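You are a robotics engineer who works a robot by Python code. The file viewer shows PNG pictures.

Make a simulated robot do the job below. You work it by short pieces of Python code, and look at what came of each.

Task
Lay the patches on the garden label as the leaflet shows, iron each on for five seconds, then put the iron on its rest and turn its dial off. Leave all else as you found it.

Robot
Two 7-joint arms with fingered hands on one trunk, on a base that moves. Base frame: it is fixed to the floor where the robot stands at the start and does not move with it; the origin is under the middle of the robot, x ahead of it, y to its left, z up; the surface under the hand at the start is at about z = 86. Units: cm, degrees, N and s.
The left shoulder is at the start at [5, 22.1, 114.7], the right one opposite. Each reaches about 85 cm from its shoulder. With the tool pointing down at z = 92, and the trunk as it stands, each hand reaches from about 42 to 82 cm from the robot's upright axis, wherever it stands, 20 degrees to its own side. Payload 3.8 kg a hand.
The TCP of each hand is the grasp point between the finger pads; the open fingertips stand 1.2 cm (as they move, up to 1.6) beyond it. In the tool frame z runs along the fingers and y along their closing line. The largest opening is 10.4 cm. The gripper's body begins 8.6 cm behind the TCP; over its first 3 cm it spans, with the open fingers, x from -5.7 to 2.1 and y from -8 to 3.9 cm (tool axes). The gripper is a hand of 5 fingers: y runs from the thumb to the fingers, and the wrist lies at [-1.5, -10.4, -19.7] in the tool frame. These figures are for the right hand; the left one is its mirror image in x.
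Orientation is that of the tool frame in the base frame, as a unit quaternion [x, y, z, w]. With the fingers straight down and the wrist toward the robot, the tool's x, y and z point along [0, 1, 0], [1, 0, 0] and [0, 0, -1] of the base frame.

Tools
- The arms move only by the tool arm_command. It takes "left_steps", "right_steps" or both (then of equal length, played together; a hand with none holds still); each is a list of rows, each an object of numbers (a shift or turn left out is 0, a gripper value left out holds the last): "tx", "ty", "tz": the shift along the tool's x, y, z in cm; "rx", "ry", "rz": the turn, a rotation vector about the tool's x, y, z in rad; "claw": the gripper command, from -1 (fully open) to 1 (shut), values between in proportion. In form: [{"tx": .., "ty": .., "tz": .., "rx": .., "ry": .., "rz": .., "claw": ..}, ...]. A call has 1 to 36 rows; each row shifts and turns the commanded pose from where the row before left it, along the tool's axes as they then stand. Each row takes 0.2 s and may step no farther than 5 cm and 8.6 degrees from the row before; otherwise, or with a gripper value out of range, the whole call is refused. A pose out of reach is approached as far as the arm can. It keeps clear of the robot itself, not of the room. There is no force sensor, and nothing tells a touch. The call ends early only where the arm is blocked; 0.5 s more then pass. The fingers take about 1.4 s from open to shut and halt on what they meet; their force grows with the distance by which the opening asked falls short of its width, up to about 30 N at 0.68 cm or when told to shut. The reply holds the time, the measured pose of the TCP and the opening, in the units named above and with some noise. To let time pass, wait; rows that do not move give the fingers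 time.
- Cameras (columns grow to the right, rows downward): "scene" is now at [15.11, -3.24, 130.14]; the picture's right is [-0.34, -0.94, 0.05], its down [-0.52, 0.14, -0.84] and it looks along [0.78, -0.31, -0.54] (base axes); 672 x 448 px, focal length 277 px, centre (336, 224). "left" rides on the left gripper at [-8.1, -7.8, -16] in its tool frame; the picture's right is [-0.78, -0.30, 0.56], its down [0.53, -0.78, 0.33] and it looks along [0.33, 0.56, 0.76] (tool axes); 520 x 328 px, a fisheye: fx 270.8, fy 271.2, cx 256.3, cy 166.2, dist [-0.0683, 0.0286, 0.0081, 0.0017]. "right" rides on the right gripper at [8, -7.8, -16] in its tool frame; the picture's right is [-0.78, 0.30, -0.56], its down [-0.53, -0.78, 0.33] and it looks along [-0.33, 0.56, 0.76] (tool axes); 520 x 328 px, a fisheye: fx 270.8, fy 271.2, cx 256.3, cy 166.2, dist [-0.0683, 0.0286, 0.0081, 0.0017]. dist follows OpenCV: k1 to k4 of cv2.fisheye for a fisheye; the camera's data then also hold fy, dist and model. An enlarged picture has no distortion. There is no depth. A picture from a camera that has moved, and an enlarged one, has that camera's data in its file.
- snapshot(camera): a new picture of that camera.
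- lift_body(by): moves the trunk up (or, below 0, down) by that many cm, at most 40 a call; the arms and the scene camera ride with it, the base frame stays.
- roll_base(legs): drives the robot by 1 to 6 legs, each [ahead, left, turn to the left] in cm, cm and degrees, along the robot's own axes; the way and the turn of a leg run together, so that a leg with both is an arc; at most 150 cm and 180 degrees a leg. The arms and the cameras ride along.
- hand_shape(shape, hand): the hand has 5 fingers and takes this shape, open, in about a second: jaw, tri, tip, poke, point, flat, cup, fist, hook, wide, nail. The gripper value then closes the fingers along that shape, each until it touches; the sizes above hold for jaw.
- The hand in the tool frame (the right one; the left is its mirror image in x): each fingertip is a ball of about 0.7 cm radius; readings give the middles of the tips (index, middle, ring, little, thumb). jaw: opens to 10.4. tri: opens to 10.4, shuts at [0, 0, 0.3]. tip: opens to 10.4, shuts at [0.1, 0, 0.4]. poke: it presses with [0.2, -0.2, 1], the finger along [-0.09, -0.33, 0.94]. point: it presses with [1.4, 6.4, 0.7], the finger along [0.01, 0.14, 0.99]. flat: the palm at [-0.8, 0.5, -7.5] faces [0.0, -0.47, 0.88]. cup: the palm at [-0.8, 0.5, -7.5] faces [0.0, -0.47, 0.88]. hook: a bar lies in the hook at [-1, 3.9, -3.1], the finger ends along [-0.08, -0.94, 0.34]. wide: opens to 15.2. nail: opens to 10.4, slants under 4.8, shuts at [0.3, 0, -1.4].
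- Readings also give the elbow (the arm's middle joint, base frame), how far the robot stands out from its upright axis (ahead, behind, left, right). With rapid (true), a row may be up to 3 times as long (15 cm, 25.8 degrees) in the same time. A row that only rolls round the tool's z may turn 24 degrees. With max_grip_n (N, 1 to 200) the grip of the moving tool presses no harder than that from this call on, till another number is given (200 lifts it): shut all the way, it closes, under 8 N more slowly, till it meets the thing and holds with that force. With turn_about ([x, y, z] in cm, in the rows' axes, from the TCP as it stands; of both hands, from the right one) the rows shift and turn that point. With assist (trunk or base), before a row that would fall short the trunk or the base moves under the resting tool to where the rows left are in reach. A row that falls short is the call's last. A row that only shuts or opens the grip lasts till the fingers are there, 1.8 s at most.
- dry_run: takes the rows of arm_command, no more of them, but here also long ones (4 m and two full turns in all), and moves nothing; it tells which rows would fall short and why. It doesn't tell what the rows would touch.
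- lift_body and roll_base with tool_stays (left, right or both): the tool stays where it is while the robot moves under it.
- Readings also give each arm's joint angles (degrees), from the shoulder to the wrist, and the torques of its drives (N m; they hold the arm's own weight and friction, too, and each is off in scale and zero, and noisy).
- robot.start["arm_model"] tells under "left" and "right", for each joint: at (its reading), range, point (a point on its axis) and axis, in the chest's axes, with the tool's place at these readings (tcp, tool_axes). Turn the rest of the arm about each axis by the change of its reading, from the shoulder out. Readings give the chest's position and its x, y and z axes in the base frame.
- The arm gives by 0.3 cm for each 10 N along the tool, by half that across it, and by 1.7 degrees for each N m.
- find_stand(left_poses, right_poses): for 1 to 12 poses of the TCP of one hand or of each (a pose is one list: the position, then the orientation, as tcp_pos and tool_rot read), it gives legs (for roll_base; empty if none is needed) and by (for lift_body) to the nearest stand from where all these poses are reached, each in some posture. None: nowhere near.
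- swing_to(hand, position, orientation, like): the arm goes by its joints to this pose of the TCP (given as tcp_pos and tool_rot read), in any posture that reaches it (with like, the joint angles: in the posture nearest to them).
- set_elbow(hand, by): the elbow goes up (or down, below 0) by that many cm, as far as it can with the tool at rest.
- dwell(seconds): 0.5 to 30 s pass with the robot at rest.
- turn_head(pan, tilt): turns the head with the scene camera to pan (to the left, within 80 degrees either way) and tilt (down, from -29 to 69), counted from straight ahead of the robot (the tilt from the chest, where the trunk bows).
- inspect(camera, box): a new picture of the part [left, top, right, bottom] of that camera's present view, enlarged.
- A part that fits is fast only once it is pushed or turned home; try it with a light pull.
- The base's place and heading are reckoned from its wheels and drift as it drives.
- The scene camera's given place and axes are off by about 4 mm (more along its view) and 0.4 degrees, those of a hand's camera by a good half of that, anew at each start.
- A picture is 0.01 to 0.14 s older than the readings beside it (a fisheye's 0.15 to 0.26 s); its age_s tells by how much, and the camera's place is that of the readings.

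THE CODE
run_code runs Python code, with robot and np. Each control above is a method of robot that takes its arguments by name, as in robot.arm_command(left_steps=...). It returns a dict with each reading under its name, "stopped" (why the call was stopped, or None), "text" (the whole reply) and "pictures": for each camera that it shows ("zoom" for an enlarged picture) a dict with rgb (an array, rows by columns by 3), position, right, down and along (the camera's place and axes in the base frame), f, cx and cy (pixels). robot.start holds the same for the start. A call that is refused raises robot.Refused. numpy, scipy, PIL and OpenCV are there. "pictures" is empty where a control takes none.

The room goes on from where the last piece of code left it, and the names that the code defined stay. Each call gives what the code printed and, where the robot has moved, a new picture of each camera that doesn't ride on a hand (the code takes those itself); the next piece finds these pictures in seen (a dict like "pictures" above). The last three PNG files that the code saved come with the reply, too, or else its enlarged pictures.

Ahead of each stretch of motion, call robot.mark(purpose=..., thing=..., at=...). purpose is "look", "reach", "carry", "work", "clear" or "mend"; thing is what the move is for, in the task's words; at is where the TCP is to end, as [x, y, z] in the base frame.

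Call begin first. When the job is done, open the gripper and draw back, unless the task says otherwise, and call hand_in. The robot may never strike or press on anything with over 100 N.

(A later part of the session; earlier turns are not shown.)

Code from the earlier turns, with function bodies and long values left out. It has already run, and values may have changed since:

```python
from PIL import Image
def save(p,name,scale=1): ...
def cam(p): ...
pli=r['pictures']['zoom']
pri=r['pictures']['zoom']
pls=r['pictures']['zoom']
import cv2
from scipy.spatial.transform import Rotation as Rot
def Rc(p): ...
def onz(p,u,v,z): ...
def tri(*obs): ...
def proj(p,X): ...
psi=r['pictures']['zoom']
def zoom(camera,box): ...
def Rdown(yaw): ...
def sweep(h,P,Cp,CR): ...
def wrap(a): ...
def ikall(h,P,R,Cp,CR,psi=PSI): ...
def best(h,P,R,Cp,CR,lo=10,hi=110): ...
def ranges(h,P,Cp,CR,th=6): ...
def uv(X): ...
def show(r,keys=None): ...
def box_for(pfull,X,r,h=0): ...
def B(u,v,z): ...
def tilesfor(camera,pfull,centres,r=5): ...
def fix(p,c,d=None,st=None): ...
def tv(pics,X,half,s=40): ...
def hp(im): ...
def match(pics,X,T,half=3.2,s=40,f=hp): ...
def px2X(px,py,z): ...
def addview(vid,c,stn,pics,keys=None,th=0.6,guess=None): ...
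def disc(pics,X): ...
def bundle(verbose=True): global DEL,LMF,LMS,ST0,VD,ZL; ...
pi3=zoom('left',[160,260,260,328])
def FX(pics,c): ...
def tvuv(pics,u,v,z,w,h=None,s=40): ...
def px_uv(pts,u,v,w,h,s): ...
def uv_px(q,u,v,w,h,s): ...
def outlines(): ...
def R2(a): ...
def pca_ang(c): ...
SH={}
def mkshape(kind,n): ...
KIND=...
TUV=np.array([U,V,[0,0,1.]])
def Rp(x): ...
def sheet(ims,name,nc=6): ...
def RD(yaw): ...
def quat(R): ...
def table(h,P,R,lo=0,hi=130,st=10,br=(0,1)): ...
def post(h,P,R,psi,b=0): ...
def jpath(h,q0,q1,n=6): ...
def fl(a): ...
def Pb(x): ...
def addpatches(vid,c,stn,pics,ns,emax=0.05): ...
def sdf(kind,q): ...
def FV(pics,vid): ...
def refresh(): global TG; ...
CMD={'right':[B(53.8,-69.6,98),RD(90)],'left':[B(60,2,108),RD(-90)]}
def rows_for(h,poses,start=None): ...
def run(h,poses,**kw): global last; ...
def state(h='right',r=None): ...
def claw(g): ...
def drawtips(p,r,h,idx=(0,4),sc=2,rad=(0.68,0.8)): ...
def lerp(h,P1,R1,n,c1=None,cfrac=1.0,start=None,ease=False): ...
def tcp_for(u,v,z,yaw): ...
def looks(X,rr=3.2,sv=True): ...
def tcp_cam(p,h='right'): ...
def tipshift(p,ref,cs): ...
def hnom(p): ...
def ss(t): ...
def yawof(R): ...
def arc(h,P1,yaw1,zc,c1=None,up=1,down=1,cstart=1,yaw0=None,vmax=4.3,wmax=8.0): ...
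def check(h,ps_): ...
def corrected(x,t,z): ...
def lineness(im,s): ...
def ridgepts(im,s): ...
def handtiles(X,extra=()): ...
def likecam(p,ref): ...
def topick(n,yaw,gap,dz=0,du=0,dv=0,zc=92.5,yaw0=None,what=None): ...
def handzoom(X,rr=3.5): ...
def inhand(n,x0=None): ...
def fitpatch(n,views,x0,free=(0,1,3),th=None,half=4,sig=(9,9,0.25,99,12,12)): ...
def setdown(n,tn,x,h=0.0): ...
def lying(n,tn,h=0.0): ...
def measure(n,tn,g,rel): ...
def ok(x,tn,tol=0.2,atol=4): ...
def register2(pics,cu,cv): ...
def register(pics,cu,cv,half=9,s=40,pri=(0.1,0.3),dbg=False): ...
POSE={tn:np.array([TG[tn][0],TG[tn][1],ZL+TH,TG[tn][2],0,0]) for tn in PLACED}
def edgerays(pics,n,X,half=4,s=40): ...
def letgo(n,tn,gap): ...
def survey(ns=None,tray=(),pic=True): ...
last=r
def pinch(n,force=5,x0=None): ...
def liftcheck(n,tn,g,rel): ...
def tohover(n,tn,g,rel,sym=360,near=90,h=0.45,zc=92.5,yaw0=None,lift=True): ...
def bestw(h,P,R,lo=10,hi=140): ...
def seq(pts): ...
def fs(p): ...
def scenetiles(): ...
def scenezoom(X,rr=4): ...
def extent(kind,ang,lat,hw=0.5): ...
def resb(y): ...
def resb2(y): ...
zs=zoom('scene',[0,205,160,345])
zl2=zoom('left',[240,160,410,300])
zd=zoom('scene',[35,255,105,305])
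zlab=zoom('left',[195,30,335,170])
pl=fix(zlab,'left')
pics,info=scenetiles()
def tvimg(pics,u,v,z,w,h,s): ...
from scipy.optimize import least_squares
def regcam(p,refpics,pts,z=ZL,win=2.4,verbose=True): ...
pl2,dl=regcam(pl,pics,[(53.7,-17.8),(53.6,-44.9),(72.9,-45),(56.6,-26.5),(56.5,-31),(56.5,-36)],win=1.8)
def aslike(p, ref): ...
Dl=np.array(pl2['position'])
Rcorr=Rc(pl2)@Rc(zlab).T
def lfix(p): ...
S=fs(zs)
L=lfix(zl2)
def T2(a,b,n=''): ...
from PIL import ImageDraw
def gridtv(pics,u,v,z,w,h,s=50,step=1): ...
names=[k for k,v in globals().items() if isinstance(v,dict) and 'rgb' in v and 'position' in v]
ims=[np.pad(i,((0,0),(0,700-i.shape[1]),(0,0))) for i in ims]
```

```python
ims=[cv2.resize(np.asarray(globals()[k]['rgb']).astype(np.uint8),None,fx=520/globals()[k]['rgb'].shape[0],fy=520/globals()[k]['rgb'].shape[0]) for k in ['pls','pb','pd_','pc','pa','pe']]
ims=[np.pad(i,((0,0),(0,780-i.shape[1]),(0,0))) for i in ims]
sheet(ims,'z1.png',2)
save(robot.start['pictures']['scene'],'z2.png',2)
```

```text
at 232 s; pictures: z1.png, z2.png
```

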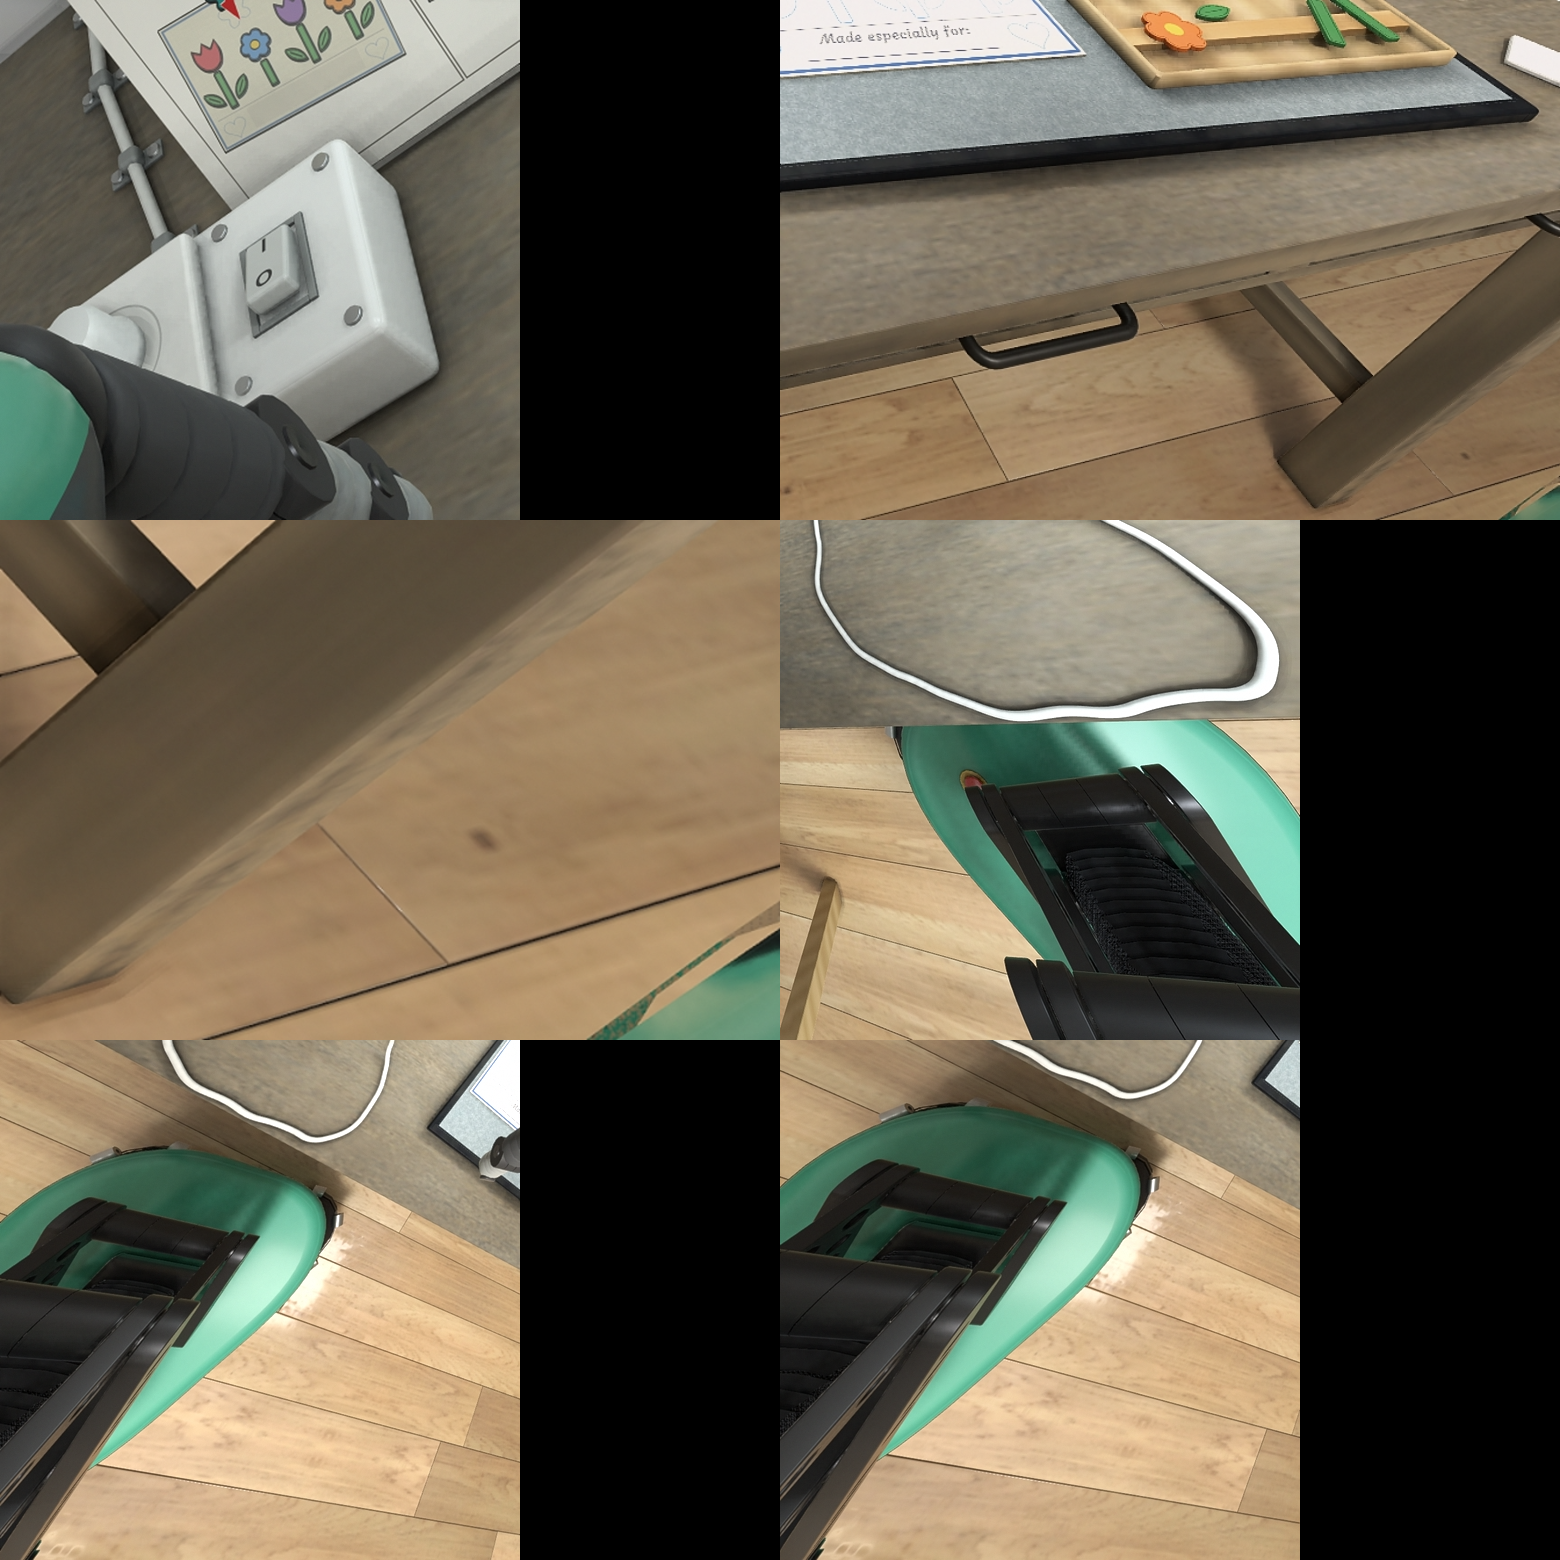

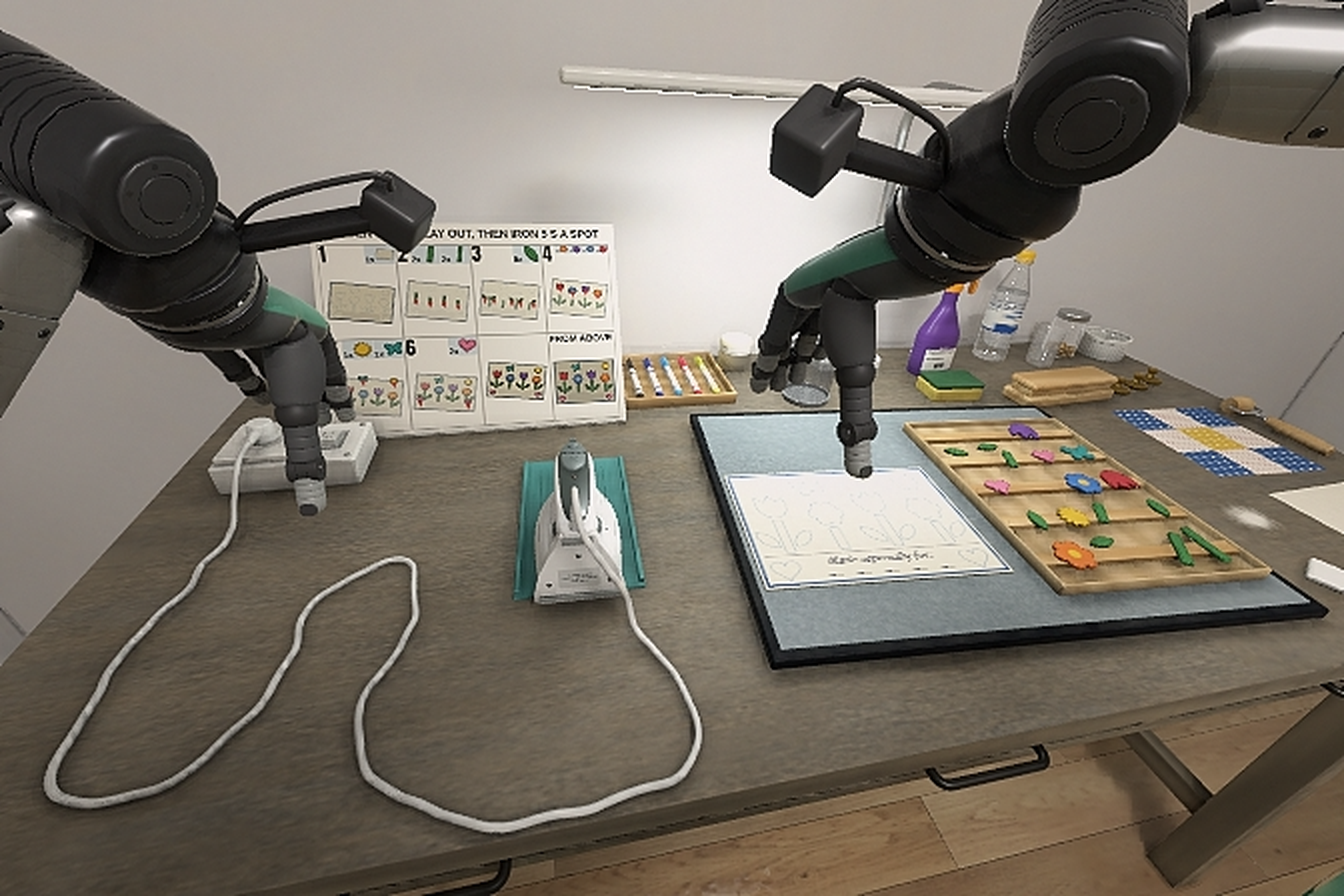

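```python
a=np.asarray(pls['rgb']).astype(np.uint8)[195:355,205:345]
im=cv2.resize(a,None,fx=7,fy=7,interpolation=cv2.INTER_CUBIC).astype(float)
im=np.clip((im-50)*1.7,0,255).astype(np.uint8);Image.fromarray(im).save('z1.png')
a=np.asarray(pls['rgb']).astype(np.uint8)[270:400,30:200]
im=cv2.resize(a,None,fx=5,fy=5,interpolation=cv2.INTER_CUBIC).astype(float)
im=np.clip((im-50)*1.6,0,255).astype(np.uint8);Image.fromarray(im).save('z2.png')
a=np.asarray(robot.start['pictures']['scene']['rgb']).astype(np.uint8)[195:260,95:195]
Image.fromarray(cv2.resize(a,None,fx=10,fy=10,interpolation=cv2.INTER_CUBIC)).save('z3.png')
```

```text
at 232 s; pictures: z1.png, z2.png, z3.png
```

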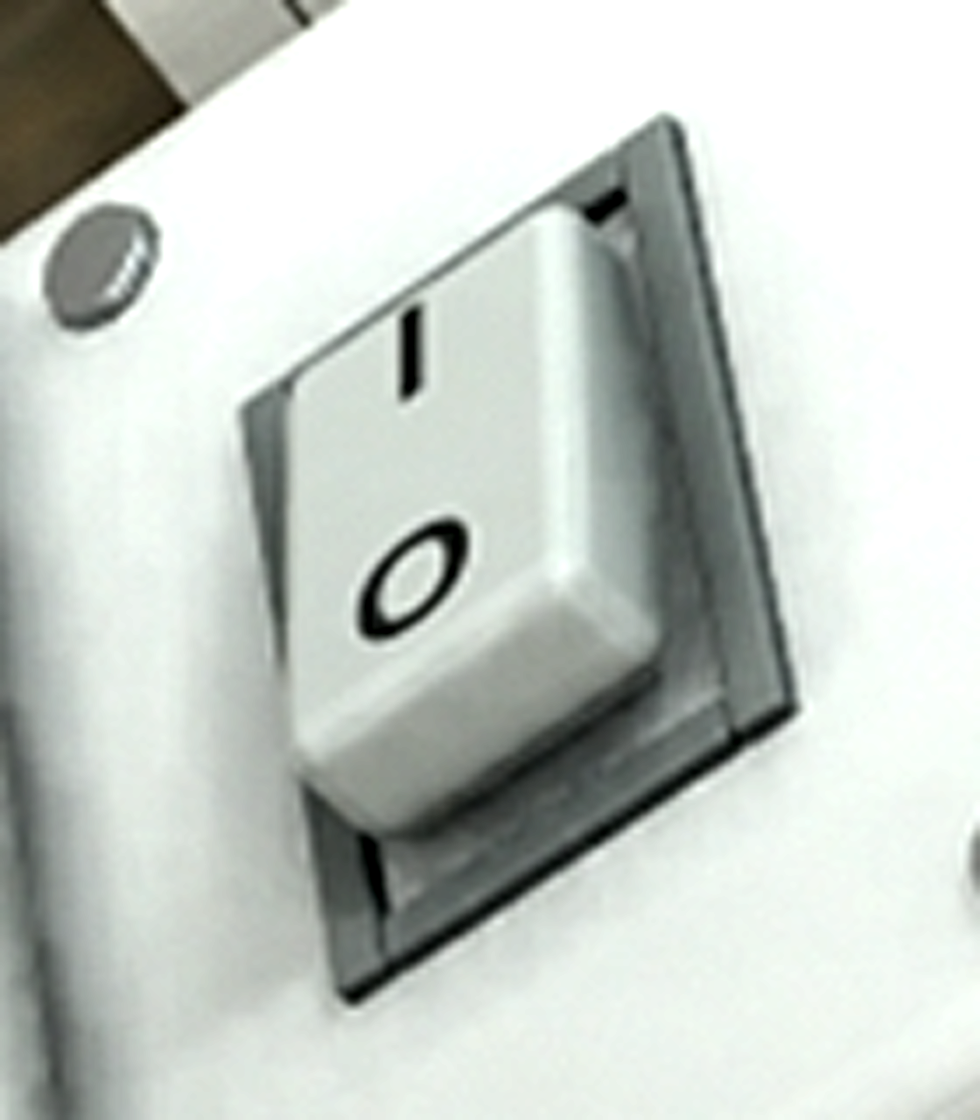

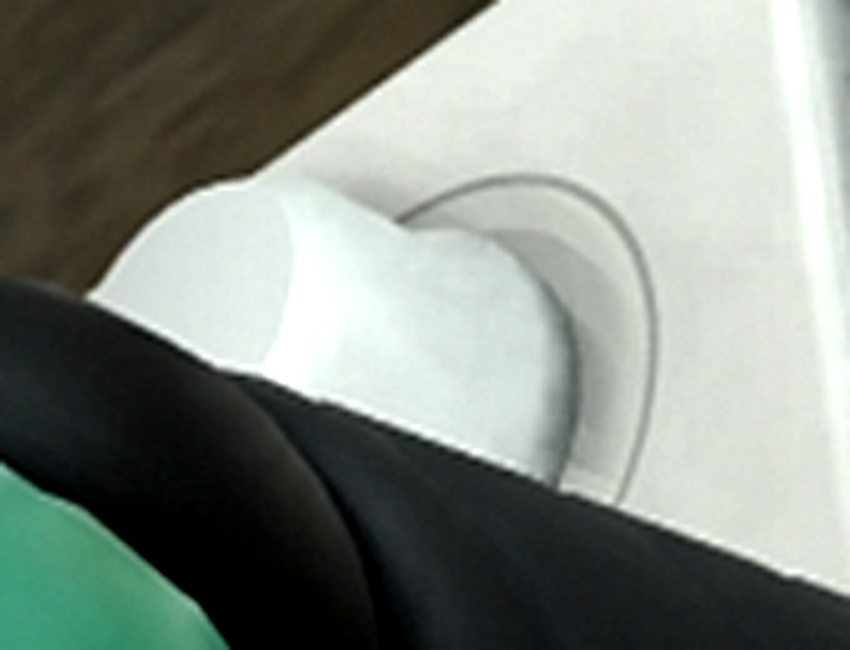

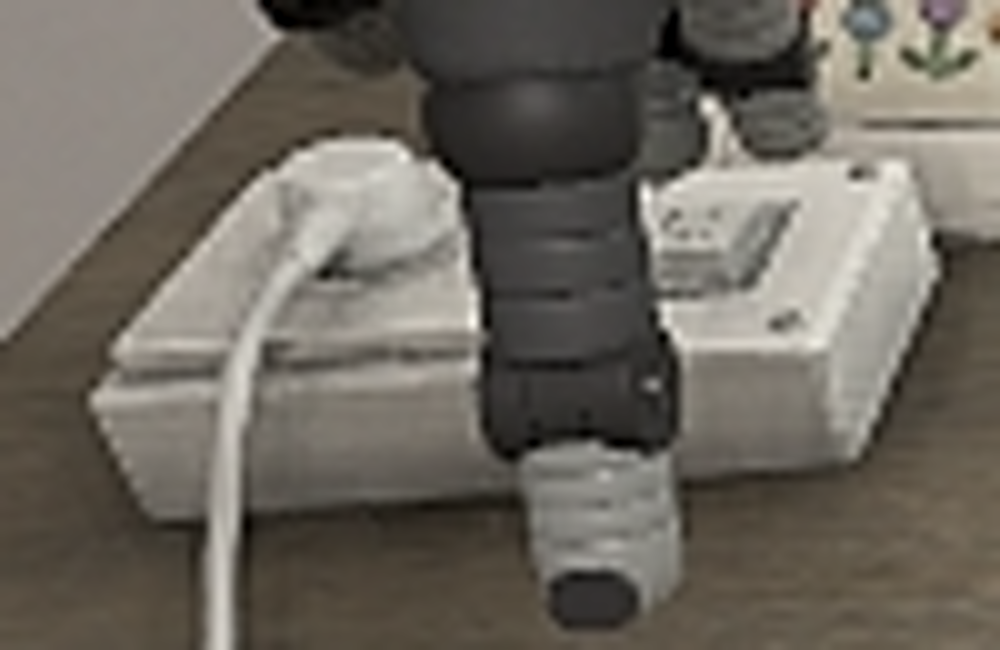

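```python
za_=zoom('scene',[75,205,160,255]); zb_=zoom('left',[228,255,318,328]); zc_=zoom('scene',[70,290,130,330])
save(za_,'z1.png',1.6); save(zb_,'z2.png',1.8); save(zc_,'z3.png',1.6)
```

```text
at 232 s; pictures: z1.png, z2.png, z3.png
```

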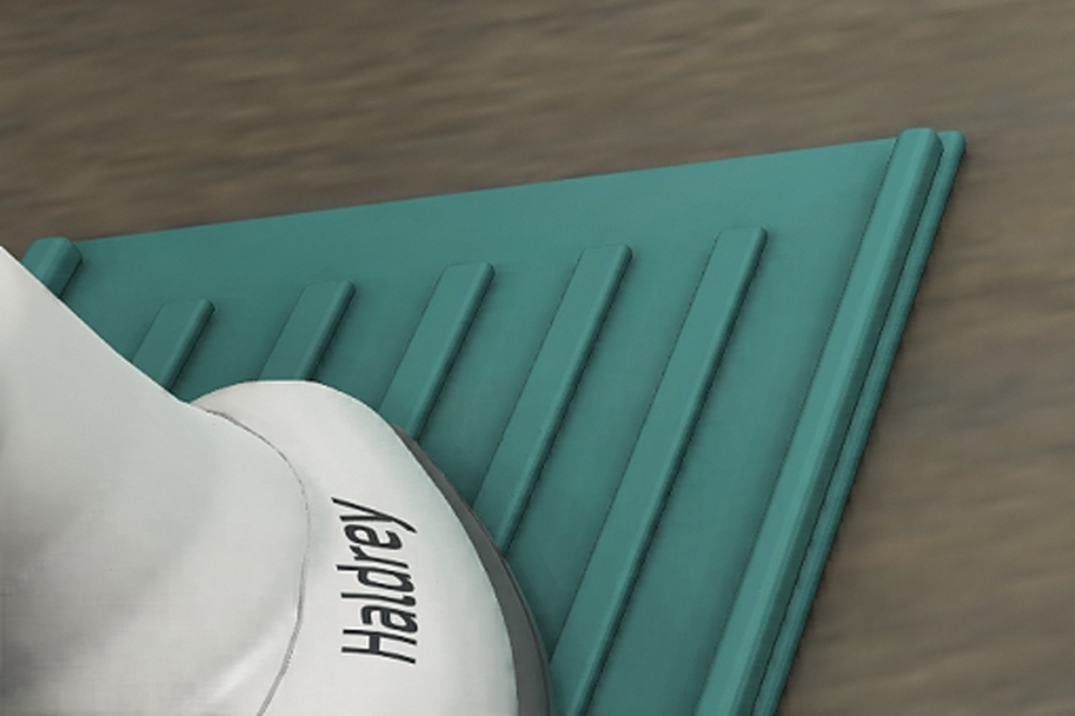

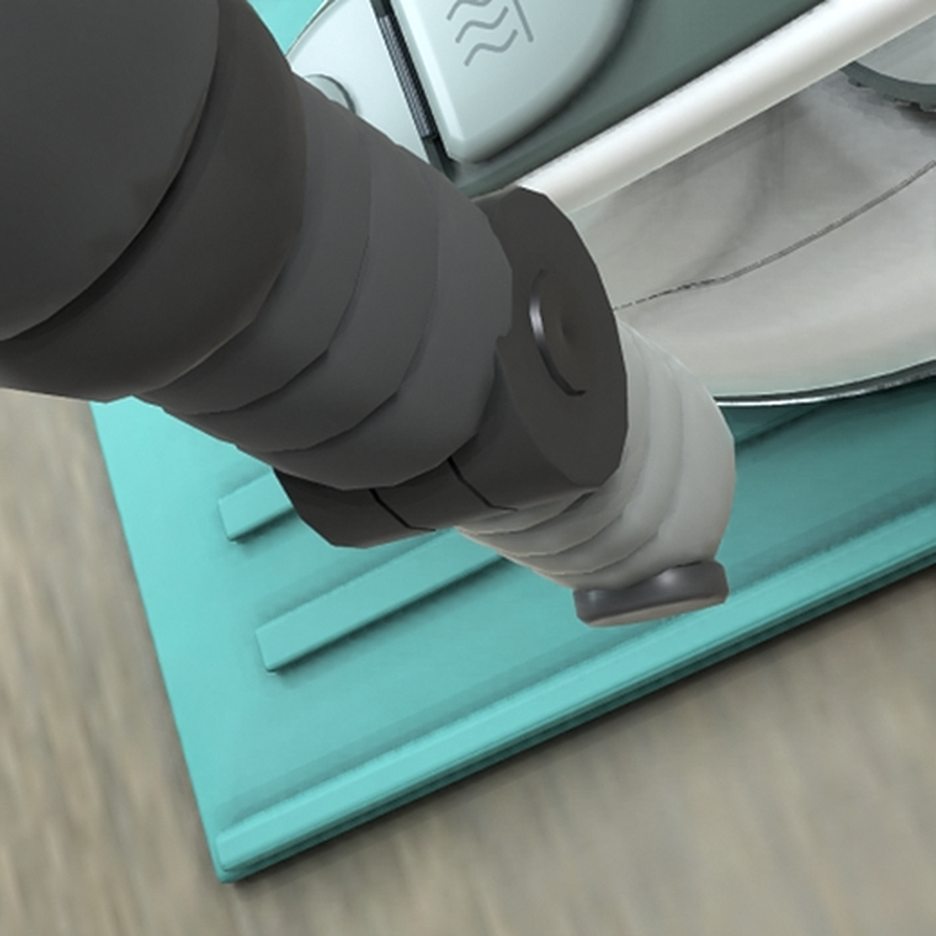

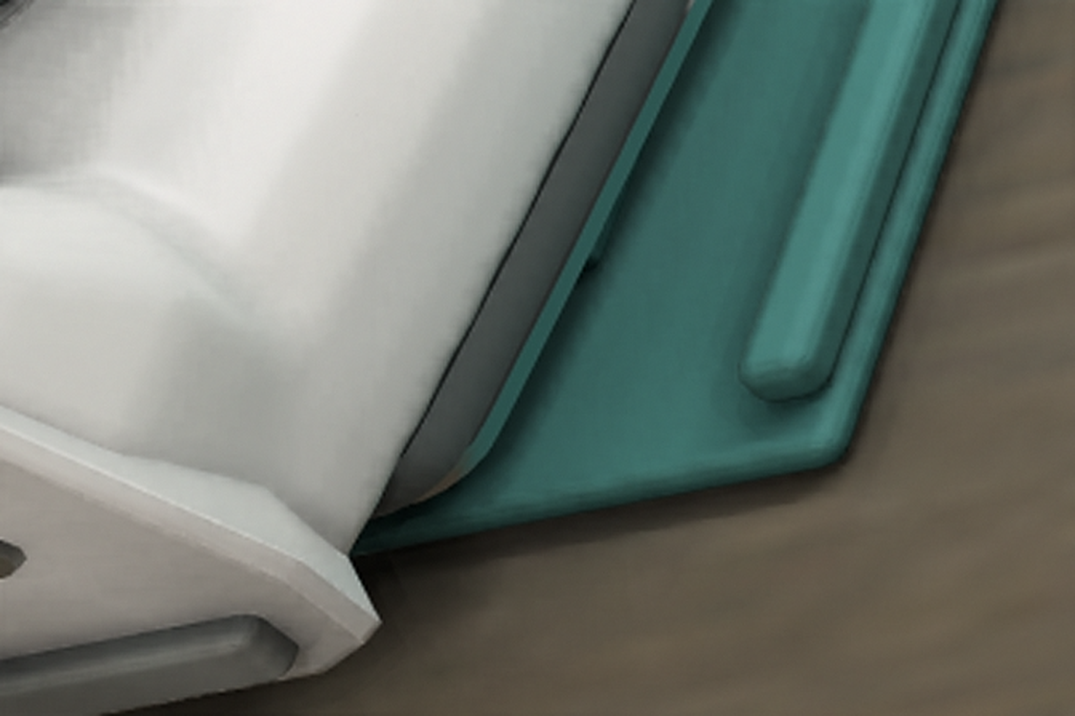

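```python
SA=fs(za_);SCc=fs(zc_);LB=lfix(zb_)
for n,a,b in [('rib1',(187,300),(265,648)),('rib2',(328,282),(226,520)),('rail',(50,240),(226,850))]:
    x,e=tri((SA,a[0]/1.6,a[1]/1.6),(LB,b[0]/1.8,b[1]/1.8));print(n,uv(x),e)
for z in (86.9,87.1):
    print(z,[uv(onz(SA,a[0]/1.6,a[1]/1.6,z))[:2] for a in [(187,300),(328,282),(468,264),(606,246),(743,228)]])
    print('  sole',[uv(onz(SCc,a[0]/1.6,a[1]/1.6,z))[:2] for a in [(440,497),(478,465),(585,260),(712,0)]])
print('rest corners',uv(onz(SA,965/1.6,133/1.6,86.75)),uv(onz(SCc,838/1.6,445/1.6,86.75)),uv(onz(LB,220/1.8,875/1.8,86.75)),uv(onz(L,742/1.8,610/1.8,86.75)))
P3=fix(pi3,'left')
Image.fromarray(np.hstack([gridtv([S],65,1.5,87.0,12,22,45),gridtv([P3],65,1.5,87.0,12,22,45)])).save('z1.png')
Image.fromarray(np.hstack([gridtv([fix(pli,'left')],65,2.5,87.0,12,26,38),gridtv([fix(pri,'right')],65,1.5,87.0,12,26,38),gridtv([psi],65,1.5,87.0,12,26,38)])).save('z2.png')
```

```text
rib1 [78.08  6.04 86.99] [0.08 0.08]
rib2 [78.16  4.07 86.98] [0.06 0.06]
rail [79.65  8.45 87.23] [0.09 0.09]
86.9 [array([78.3 ,  6.15]), array([78.35,  4.15]), array([78.41,  2.15]), array([78.48,  0.15]), array([78.55, -1.87])]
  sole [array([56.34, -2.47]), array([56.6 , -2.67]), array([58.54, -2.83]), array([61.2 , -2.98])]
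87.1 [array([78.06,  5.96]), array([78.11,  3.97]), array([78.17,  1.98]), array([78.24, -0.02]), array([78.31, -2.02])]
  sole [array([56.21, -2.62]), array([56.47, -2.82]), array([58.4 , -2.98]), array([61.05, -3.13])]
rest corners [80.59 -4.68 86.75] [56.32 -5.46 86.75] [80.15  8.76 86.75] [55.84  8.01 86.75]
at 232 s; pictures: z1.png, z2.png
```

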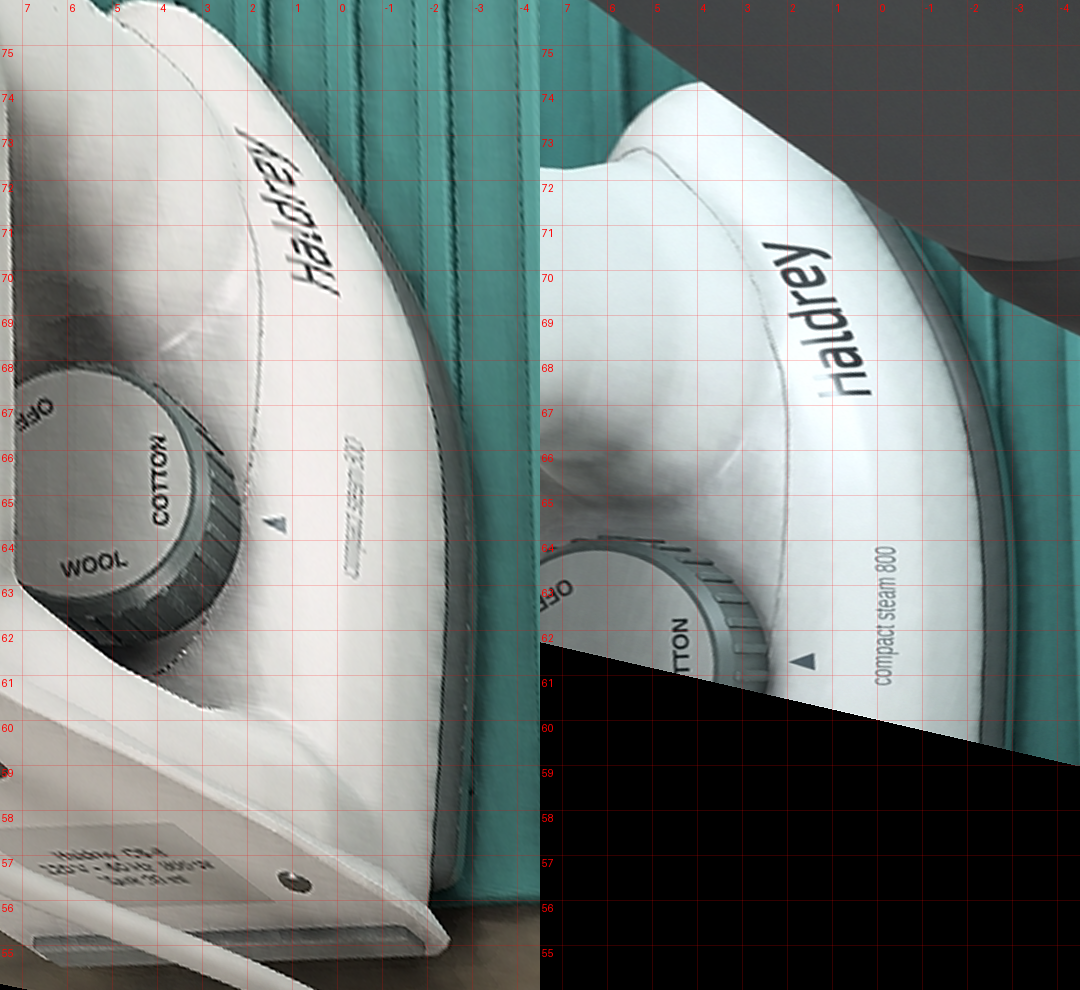

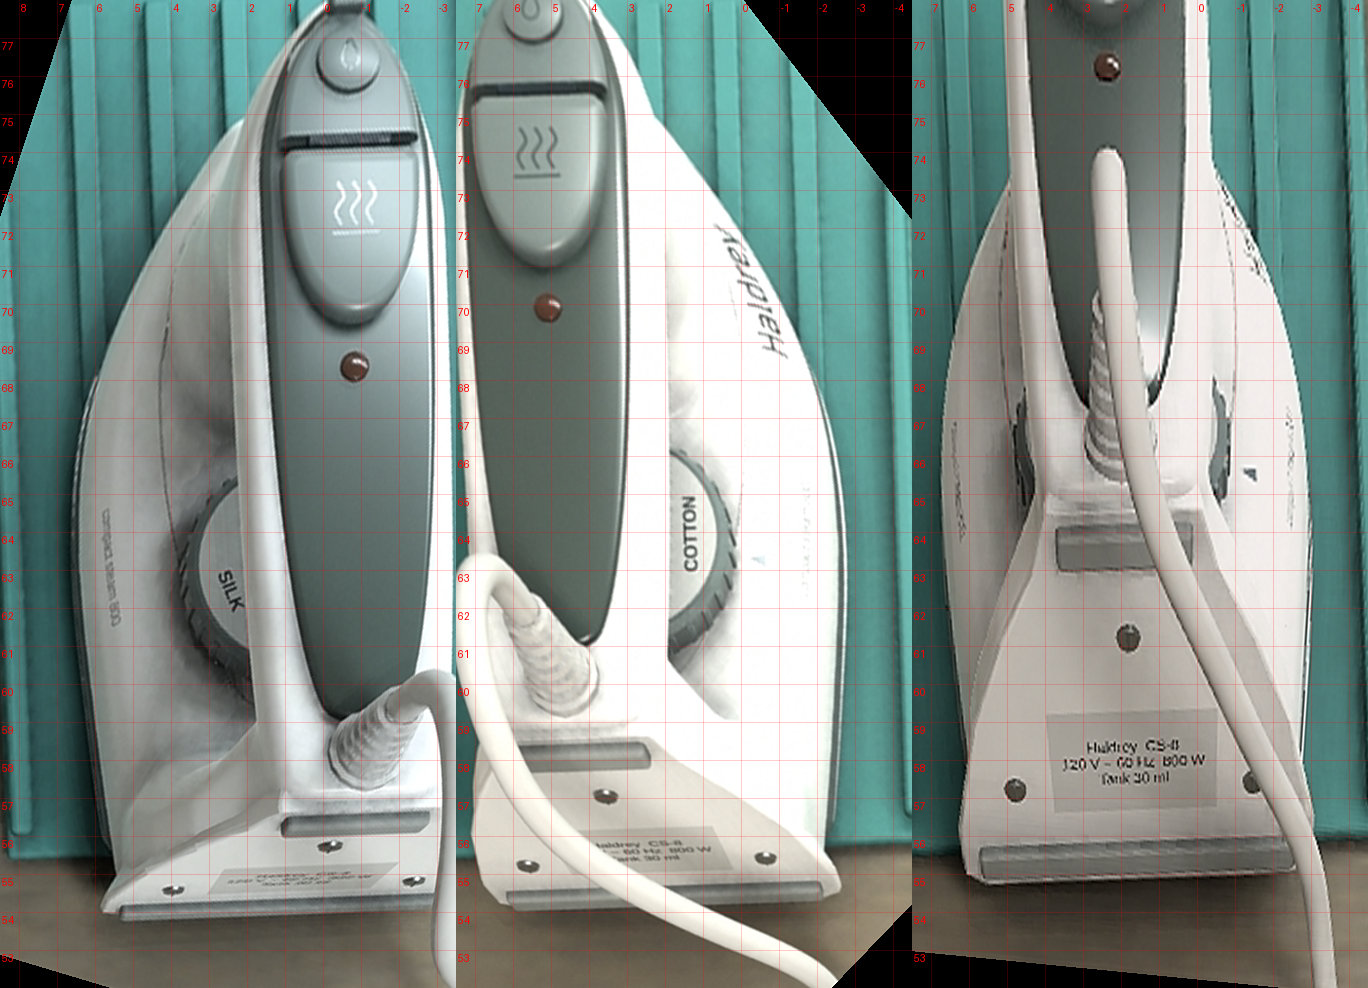

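```python
half=np.array([(0,3.8),(0.3,4.05),(2.4,4.27),(5,4.48),(6.9,4.53),(8.9,4.45),(10.9,4.12),(12.9,3.45),(14.9,2.36),(16.9,0.95),(18,0.0)])
SOLE=np.vstack([half*[1,-1],half[-2::-1]])   # ccw, x from the rear edge
print(TG['h1'],POSE['h1'],SH[KIND['h1']]['c'].shape)
survey(pic=False)
def R2(a): a=np.radians(a);return np.array([[np.cos(a),-np.sin(a)],[np.sin(a),np.cos(a)]])
OUT={n:(np.asarray(SH[KIND[n]]['c'])[:,:2]@R2(POSE[n][2]).T+np.array(POSE[n][:2])) for n in TG}
for n in OUT: print(n,OUT[n].min(0),OUT[n].max(0))
```

```text
[ 55.9  -20.42   0.  ] [ 55.9  -20.42  88.43   0.     0.     0.  ] (139, 2)
stL1 off [-0.07 -0.08 -1.38] 0.018 | stL2 off [0.08 0.16 1.27] 0.014 | stS1 off [ 0.26 -0.03 -0.18] 0.013 | stS2 off [-0.05 -0.1  -0.35] 0.013 | lf2 off [ 0.2   0.09 -0.38] 0.013 | lf4 off [-0.07 -0.18 -1.89] 0.022 | lf5 off [ 0.1  -0.19 -0.38] 0.023 | lf3 off [ 0.18  0.02 -0.18] 0.015 | lf1 off [-0.1  -0.03 -1.04] 0.022 | flB off [ 0.08 -0.05 -0.24] 0.022 | tulP off [ 0.2   0.03 -1.4 ] 0.023 | tulR off [0.11 0.1  0.27] 0.022 | flO off [ 0.05 -0.07 -0.34] 0.019 | sun off [ 0.   -0.06  0.21] 0.032 | but off [-0.04 -0.13  0.22] 0.027 | h1 off [ 0.1 -0.   0.8] 0.031 | h2 off [0.07 0.05 0.75] 0.031 | 
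but [ 68.2  -29.66] [ 72.22 -26.31]
sun [ 68.32 -43.21] [ 71.73 -39.78]
tulR [ 64.42 -23.72] [ 68.33 -19.67]
tulP [ 64.47 -36.56] [ 68.37 -32.51]
flB [ 62.48 -30.32] [ 66.84 -26.24]
flO [ 62.4  -43.12] [ 66.75 -39.04]
stL1 [ 60.4  -24.69] [ 61.64 -19.14]
stL2 [ 60.5  -37.22] [ 61.74 -31.67]
stS1 [ 59.81 -30.12] [ 61.02 -26.36]
stS2 [ 59.45 -42.97] [ 60.65 -39.2 ]
lf1 [ 59.66 -21.41] [ 61.15 -18.13]
lf2 [ 59.95 -25.48] [ 61.43 -22.19]
lf3 [ 59.89 -34.13] [ 61.38 -30.85]
lf4 [ 59.63 -38.52] [ 61.11 -35.24]
lf5 [ 59.78 -44.92] [ 61.26 -41.64]
h1 [ 54.32 -22.05] [ 57.51 -19.29]
h2 [ 54.3  -43.94] [ 57.49 -41.19]
at 232 s; pictures: 923_zoom.png, 924_zoom.png, 925_zoom.png
```

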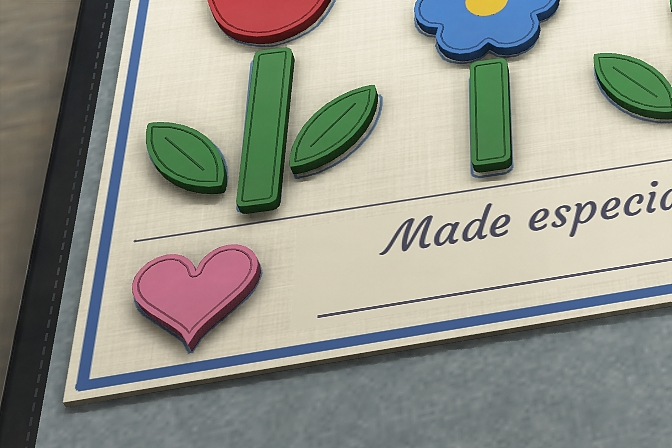

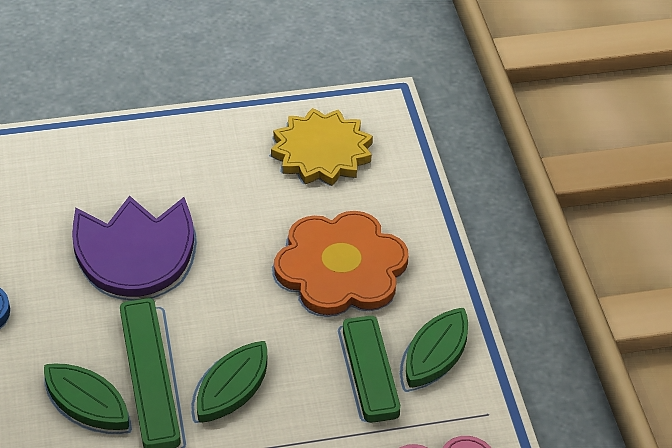

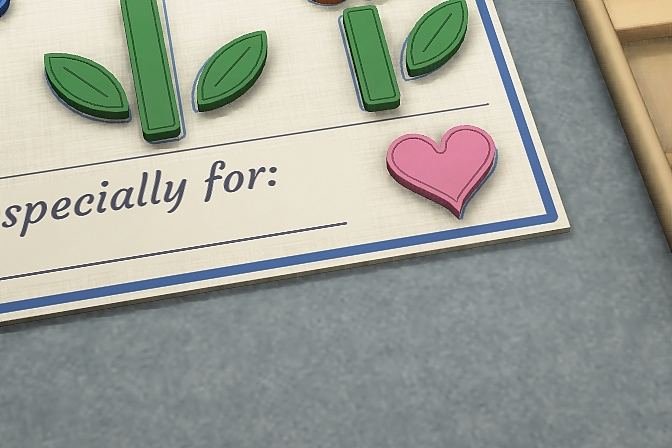

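```python
print(POSE['lf1'],TG['lf1'])
OUT={n:(np.asarray(SH[KIND[n]]['c'])[:,:2]@R2(POSE[n][3]).T+np.array(POSE[n][:2])) for n in TG}
E=np.roll(SOLE,-1,0)-SOLE;NRM=np.c_[-E[:,1],E[:,0]];NRM/=np.linalg.norm(NRM,axis=1)[:,None]
def depth(pts,sp):
    q=(np.atleast_2d(pts)-sp[:2])@R2(sp[2]);return ((q[:,None,:]-SOLE[None])*NRM[None]).sum(2).min(1)
FILL={}
for n in OUT:
    g=np.mgrid[OUT[n][:,0].min():OUT[n][:,0].max():0.15,OUT[n][:,1].min():OUT[n][:,1].max():0.15].reshape(2,-1).T
    FILL[n]=g[[cv2.pointPolygonTest(OUT[n].astype(np.float32),tuple(map(float,p)),False)>=0 for p in g]]
def report(sp,own):
    print(np.round(sp,2),'own',{n:round(depth(OUT[n],sp).min(),2) for n in own},'others',{n:(round((depth(FILL[n],sp)>0).mean(),2),round(depth(POSE[n][:2],sp)[0],2)) for n in OUT if n not in own and depth(OUT[n],sp).max()>0})
GR=[['h1','lf1','lf2','stL1','tulR'],['stS1','flB','but'],['stL2','lf3','lf4','tulP'],['h2','stS2','lf5','flO'],['sun']]
SP=[np.array(x) for x in [(53.7,-21.6,0),(57.8,-28.2,0),(56.3,-34.6,0),(53.5,-42.0,0),(67.4,-41.6,0)]]
for sp,g in zip(SP,GR): report(sp,g)
from scipy.optimize import minimize
def opt(g,x0,m=0.5,wy=0.002):
    def f(sp):
        c=sum(30*max(0,m-depth(OUT[n][::2],sp).min())**2 for n in g)
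        for n in OUT:
            if n not in g:
                d=depth(FILL[n][::3],sp);c+=np.mean(1/(1+np.exp(-d/0.12)))+2*max(0,depth(POSE[n][:2],sp)[0]+0.4)**2
        c+=50*max(0,-47.0-(SOLE@R2(sp[2]).T+sp[:2])[:,1].min())**2
        return c+wy*0.1*sp[2]**2
    best_=None
    for a in (-25,0,25):
        x=np.array(x0,float);x[1]-=7*np.sin(np.radians(a));x[2]=a
        r=minimize(f,x,method='Nelder-Mead',options=dict(initial_simplex=x+np.vstack([np.zeros(3),np.diag([.5,.5,4])]),maxiter=300))
        if best_ is None or r.fun<best_.fun:best_=r
    return best_.x,best_.fun
for sp,g in zip(SP,GR):
    x,fv=opt(g,sp);print(round(fv,2),end=' ');report(x,g)
for g,sp in [(['flB','but'],(62,-28.2,0)),(['stS1'],(45.5,-28.2,0)),(['stS1','flB'],(51,-28.2,0)),(['but'],(67.5,-28,0))]:
    x,fv=opt(g,sp);print(round(fv,2),end=' ');report(x,g)
```

```text
[ 60.41 -19.77  88.43  40.96   0.     0.  ] [ 60.51 -19.74  42.  ]
[ 53.7 -21.6   0. ] own {'h1': np.float64(0.57), 'lf1': np.float64(1.52), 'lf2': np.float64(1.08), 'stL1': np.float64(3.32), 'tulR': np.float64(0.59)} others {}
[ 57.8 -28.2   0. ] own {'stS1': np.float64(0.75), 'flB': np.float64(2.26), 'but': np.float64(0.84)} others {'lf2': (np.float64(0.46), np.float64(-0.05)), 'lf3': (np.float64(0.52), np.float64(0.01))}
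[ 56.3 -34.6   0. ] own {'stL2': np.float64(2.05), 'lf3': np.float64(1.22), 'lf4': np.float64(1.01), 'tulP': np.float64(1.86)} others {'flB': (np.float64(0.02), np.float64(-1.84)), 'flO': (np.float64(0.01), np.float64(-2.0))}
[ 53.5 -42.    0. ] own {'h2': np.float64(0.75), 'stS2': np.float64(2.98), 'lf5': np.float64(2.04), 'flO': np.float64(0.87)} others {'sun': (np.float64(0.69), np.float64(0.58)), 'lf4': (np.float64(0.17), np.float64(-0.59))}
[ 67.4 -41.6   0. ] own {'sun': np.float64(0.9)} others {}
0.0 [ 53.77 -21.44  -0.07] own {'h1': np.float64(0.5), 'lf1': np.float64(1.68), 'lf2': np.float64(0.93), 'stL1': np.float64(3.18), 'tulR': np.float64(0.5)} others {}
1.47 [ 58.06 -28.15  -0.18] own {'stS1': np.float64(0.49), 'flB': np.float64(2.22), 'but': np.float64(0.97)} others {'lf2': (np.float64(0.48), np.float64(-0.03)), 'lf3': (np.float64(0.48), np.float64(-0.05))}
0.0 [ 53.31 -34.74   0.51] own {'stL2': np.float64(3.31), 'lf3': np.float64(1.14), 'lf4': np.float64(1.07), 'tulP': np.float64(0.5)} others {}
0.27 [ 51.19 -43.03   7.58] own {'h2': np.float64(2.86), 'stS2': np.float64(2.94), 'lf5': np.float64(1.44), 'flO': np.float64(0.49)} others {'sun': (np.float64(0.02), np.float64(-1.3)), 'lf4': (np.float64(0.18), np.float64(-0.59))}
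0.0 [ 67.8  -42.47  -0.  ] own {'sun': np.float64(0.5)} others {}
0.07 [ 62.14 -28.16  -0.24] own {'flB': np.float64(0.5), 'but': np.float64(2.02)} others {'tulR': (np.float64(0.0), np.float64(-2.0)), 'stS1': (np.float64(0.05), np.float64(-1.72))}
0.05 [ 45.56 -28.11  -0.47] own {'stS1': np.float64(0.49)} others {'flB': (np.float64(0.04), np.float64(-0.73))}
1.49 [ 50.82 -27.98  -1.22] own {'stS1': np.float64(3.22), 'flB': np.float64(0.47)} others {'lf2': (np.float64(0.46), np.float64(-0.04)), 'lf3': (np.float64(0.49), np.float64(-0.03))}
0.0 [ 67.77 -28.17   0.  ] own {'but': np.float64(0.5)} others {}
at 232 s; pictures: none, as the robot has not moved
```

```python
rs=[robot.snapshot(camera='left') for _ in range(1)]
print([k for k in rs[0].keys()])
P_,R_=CMD['left']
def lnom(p,cmd=None):
    P_,R_=cmd or CMD['left'];
    q=dict(p);R0=Rc(p)
    return q
pf=rs[0]['pictures']['left']
print('cam in tool',R_.T@(np.array(pf['position'])-P_), R_.T@Rc(pf))
print('registered cam in tool',R_.T@(Dl-P_), np.degrees(Rot.from_matrix(Rcorr).as_rotvec())@TUV.T)
print('start',[ (Rot.from_quat(robot.start['left_tool_rot']).as_matrix().T@(np.array(robot.start['pictures']['left']['position'])-np.array(robot.start['left_tcp_pos'])))])
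Rs=Rot.from_quat(robot.start['left_tool_rot']).as_matrix()
LC=(Rs.T@(np.array(robot.start['pictures']['left']['position'])-np.array(robot.start['left_tcp_pos'])),Rs.T@Rc(robot.start['pictures']['left']))
print(LC)
def lnom(p,full,cmd=None):
    P_,R_=cmd or CMD['left'];R=R_@LC[1]@Rc(full).T@Rc(p);q=dict(p);q.update(position=P_+R_@LC[0],right=R[:,0],down=R[:,1],along=R[:,2]);return q
Ln=fix(lnom(zl2,pf),'left')
print('lamp raw',uv(onz(zl2,271/1.8,455/1.8,96.5)),'nominal',uv(onz(Ln,271/1.8,455/1.8,96.5)),'registered',uv(onz(L,271/1.8,455/1.8,96.5)))
state('left'); print(last['left_joint angles'] if 'left_joint angles' in last else '', [k for k in last.keys()])
print(last['text'])
```

```text
['stopped', 'text', 'taken', 'pictures']
cam in tool [ -8.    -7.86 -16.13] [[-0.78  0.54  0.33]
 [-0.3  -0.78  0.56]
 [ 0.56  0.33  0.76]]
registered cam in tool [ -7.89  -7.44 -16.07] [ 0.23 -0.08 -0.26]
start [array([ -8.15,  -7.92, -16.05])]
(array([ -8.15,  -7.92, -16.05]), array([[-0.78,  0.53,  0.33],
       [-0.29, -0.78,  0.56],
       [ 0.56,  0.33,  0.76]]))
lamp raw [62.54  1.88 96.5 ] nominal [62.37  1.81 96.5 ] registered [62.63  1.55 96.5 ]
left t 232.5 tcp [ 60.02   2.14 107.97] err [ 0.02  0.14 -0.03] rot err [ 0.11  0.01 -0.06] gap 10.36 tips [-0.64, 5.87, 0.25] [-0.06, -5.9, 0.21] q [91, 70, -58, 87, 122, -101, -63]
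[90.8, 70.0, -57.5, 86.8, 121.8, -101.3, -63.2] ['stopped', 'text', 'clock', 'left_tcp_pos', 'left_tool_rot', 'left_finger_gap', 'left_shape', 'left_fingertips', 'left_joint angles', 'left_joint torques', 'left_elbow', 'right_tcp_pos', 'right_tool_rot', 'right_finger_gap', 'right_shape', 'right_fingertips', 'right_joint angles', 'right_joint torques', 'right_elbow', "right joints allow a turn about the tool's z of", 'trunk travel left (down, up)', 'robot x, y, heading', 'stands out', 'chest position', 'chest axes', 'head pan, tilt', 'pictures']
clock: 232.5
left_tcp_pos: [59.15, -10.38, 107.97]
left_tool_rot: [0.994, -0.105, 0.0, -0.001]
left_finger_gap: 10.36
left_shape: jaw
left_fingertips: [[-0.64, 5.87, 0.25], [1.12, 5.89, 0.4], [2.78, 5.97, 0.0], [4.24, 5.76, -1.85], [-0.06, -5.9, 0.21]]
left_joint angles: [90.8, 70.0, -57.5, 86.8, 121.8, -101.3, -63.2]
left_joint torques: [12.34, 1.0, 7.15, 0.14, 0.61, 0.41, -0.02]
left_elbow: [34.87, 10.47, 114.26]
right_tcp_pos: [46.39, -79.4, 96.77]
right_tool_rot: [0.277, 0.961, -0.002, 0.001]
right_finger_gap: 3.24
right_shape: nail
right_fingertips: [[0.19, 2.38, -1.47], [-0.83, -0.3, -4.72], [-2.47, -0.73, -5.7], [-3.56, -0.75, -6.18], [0.17, -2.39, -1.57]]
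right_joint angles: [102.7, 81.1, -91.0, 92.4, 122.9, -74.3, -62.3]
right_joint torques: [14.36, -0.93, 8.91, -0.27, 0.42, 0.22, 0.15]
right_elbow: [9.31, -85.65, 114.81]
right joints allow a turn about the tool's z of: [220.0, -120.0]
trunk travel left (down, up): [-22.0, 23.6]
robot x, y, heading: [7.44, -33.52, -12.1]
stands out: [54.2, 38.1, 55.1, 56.1]
chest position: [8.72, -33.77, 114.71]
chest axes: [[0.9673, -0.2069, -0.1469], [0.2092, 0.9779, -0.0001], [0.1437, -0.0307, 0.9891]]
head pan, tilt: [-12.0, 36.0]
at 232 s; pictures: none, as the robot has not moved
```

```python
LC=(np.array([-8.1,-7.8,-16.0]),LC[1])
OFFL=np.array([-0.12,0.12])
XG=5.7   # grip point from the sole's rear edge
IR0=np.array([56.1,1.30,1.8])   # rear edge centre, heading
def gpose(sp,z):
    g=np.array(sp[:2])+R2(sp[2])@[XG,0]+OFFL
    return B(g[0],g[1],z),RD(-90+sp[2])
ZG=94.6
SP=[np.array(x) for x in [(53.7,-21.55,0),(57.85,-28.2,0),(54.6,-34.7,0),(52.9,-42.05,0),(67.5,-41.6,0)]]
for sp,g in zip(SP,GR): report(sp,g)
Pg,Rg=gpose(IR0,ZG);print(uv(Pg))
Cp=np.array(last['chest position']);CR=np.array(last['chest axes']).T
for sp in [IR0]+SP:
    P1,R1=gpose(sp,96);print(best('left',P1,R1,Cp,CR))
P0,R0=CMD['left']
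ps_=[]
for f_,z,g in [(0.35,106.3,10),(0.75,103.4,9),(1,100.2,8),(1,97.4,7.4),(1,95.5,7),(1,ZG,7)]:
    P=P0+(Pg-P0)*f_;P[2]=z;ps_.append((P,RD(-90+1.8*f_),claw(g)))
allp=ps_+[(gpose(sp,97)[0],gpose(sp,97)[1],None) for sp in SP]
print(robot.dry_run(left_steps=rows_for('left',allp))['text'])
```

```text
[ 53.7  -21.55   0.  ] own {'h1': np.float64(0.57), 'lf1': np.float64(1.57), 'lf2': np.float64(1.03), 'stL1': np.float64(3.27), 'tulR': np.float64(0.55)} others {}
[ 57.85 -28.2    0.  ] own {'stS1': np.float64(0.7), 'flB': np.float64(2.26), 'but': np.float64(0.86)} others {'lf2': (np.float64(0.46), np.float64(-0.06)), 'lf3': (np.float64(0.51), np.float64(0.01))}
[ 54.6 -34.7   0. ] own {'stL2': np.float64(3.52), 'lf3': np.float64(1.15), 'lf4': np.float64(1.15), 'tulP': np.float64(1.08)} others {'flB': (np.float64(0.0), np.float64(-2.13)), 'flO': (np.float64(0.0), np.float64(-2.08))}
[ 52.9  -42.05   0.  ] own {'h2': np.float64(1.35), 'stS2': np.float64(2.93), 'lf5': np.float64(2.06), 'flO': np.float64(0.63)} others {'sun': (np.float64(0.47), np.float64(0.15)), 'lf4': (np.float64(0.16), np.float64(-0.67))}
[ 67.5 -41.6   0. ] own {'sun': np.float64(0.8)} others {}
[61.68  1.6  94.6 ]
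(np.float64(36.249600190837725), array([ 112.77,   73.42, -104.89,   89.49,  -50.11,   78.75,  103.38]), np.float64(90.0))
(np.float64(36.03109485461334), array([ 72.9 ,  50.39, -56.76, 107.97, 100.97, -77.51, -37.88]), np.float64(70.0))
(np.float64(48.77457089293796), array([ 98.47,  40.32, -87.5 ,  95.23, 113.08, -62.78, -40.13]), np.float64(90.0))
(np.float64(44.87000971757084), array([ 87.79,  32.1 , -74.86,  99.13,  98.35, -67.09, -26.58]), np.float64(80.0))
(np.float64(44.85741882068436), array([104.69,  21.86, -94.52,  95.13, 108.43, -52.25, -21.68]), np.float64(100.0))
(np.float64(26.009106759061353), array([ 98.52,   3.01, -86.5 ,  46.62, 115.71, -67.75, -51.37]), np.float64(90.0))
every row is in reach
left fingertips at the last pose, as now bent (base frame): [[61.1, -61.3, 96.7], [62.7, -61.8, 96.6], [64.4, -62.2, 97.0], [65.9, -62.2, 98.9], [64.1, -50.0, 96.8]]
at 232 s; pictures: scene
```

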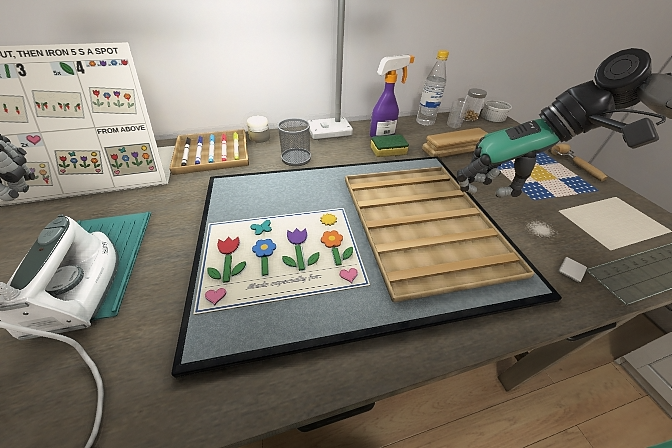

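```python
robot.mark(purpose='reach',thing='iron',at=[float(x) for x in Pg])
r=run('left',ps_+[(Pg,Rg,None)],max_grip_n=200)
state('left');print(last['left_fingertips'],last['left_joint torques'])
TQ0=np.array(last['left_joint torques'])
z1=zoom('scene',[0,195,165,345]);save(z1,'z1.png',1.6)
lf=robot.snapshot(camera='left')['pictures']['left'];save(lf,'z2.png',2)
```

```text
left t 234.3 tcp [61.78  1.68 94.61] err [0.1  0.08 0.01] rot err [0.1  0.13 0.1 ] gap 6.91 tips [-0.6, 4.17, 0.36] [-0.04, -4.23, 0.31] q [78, 72, -65, 89, 119, -85, -72]
[[-0.6, 4.17, 0.36], [1.05, 4.21, 0.42], [2.61, 4.32, 0.05], [4.3, 4.41, -1.32], [-0.04, -4.23, 0.31]] [11.88, 4.04, 7.94, 0.4, 0.62, 0.37, 0.03]
at 234 s; pictures: scene, z1.png, z2.png
```

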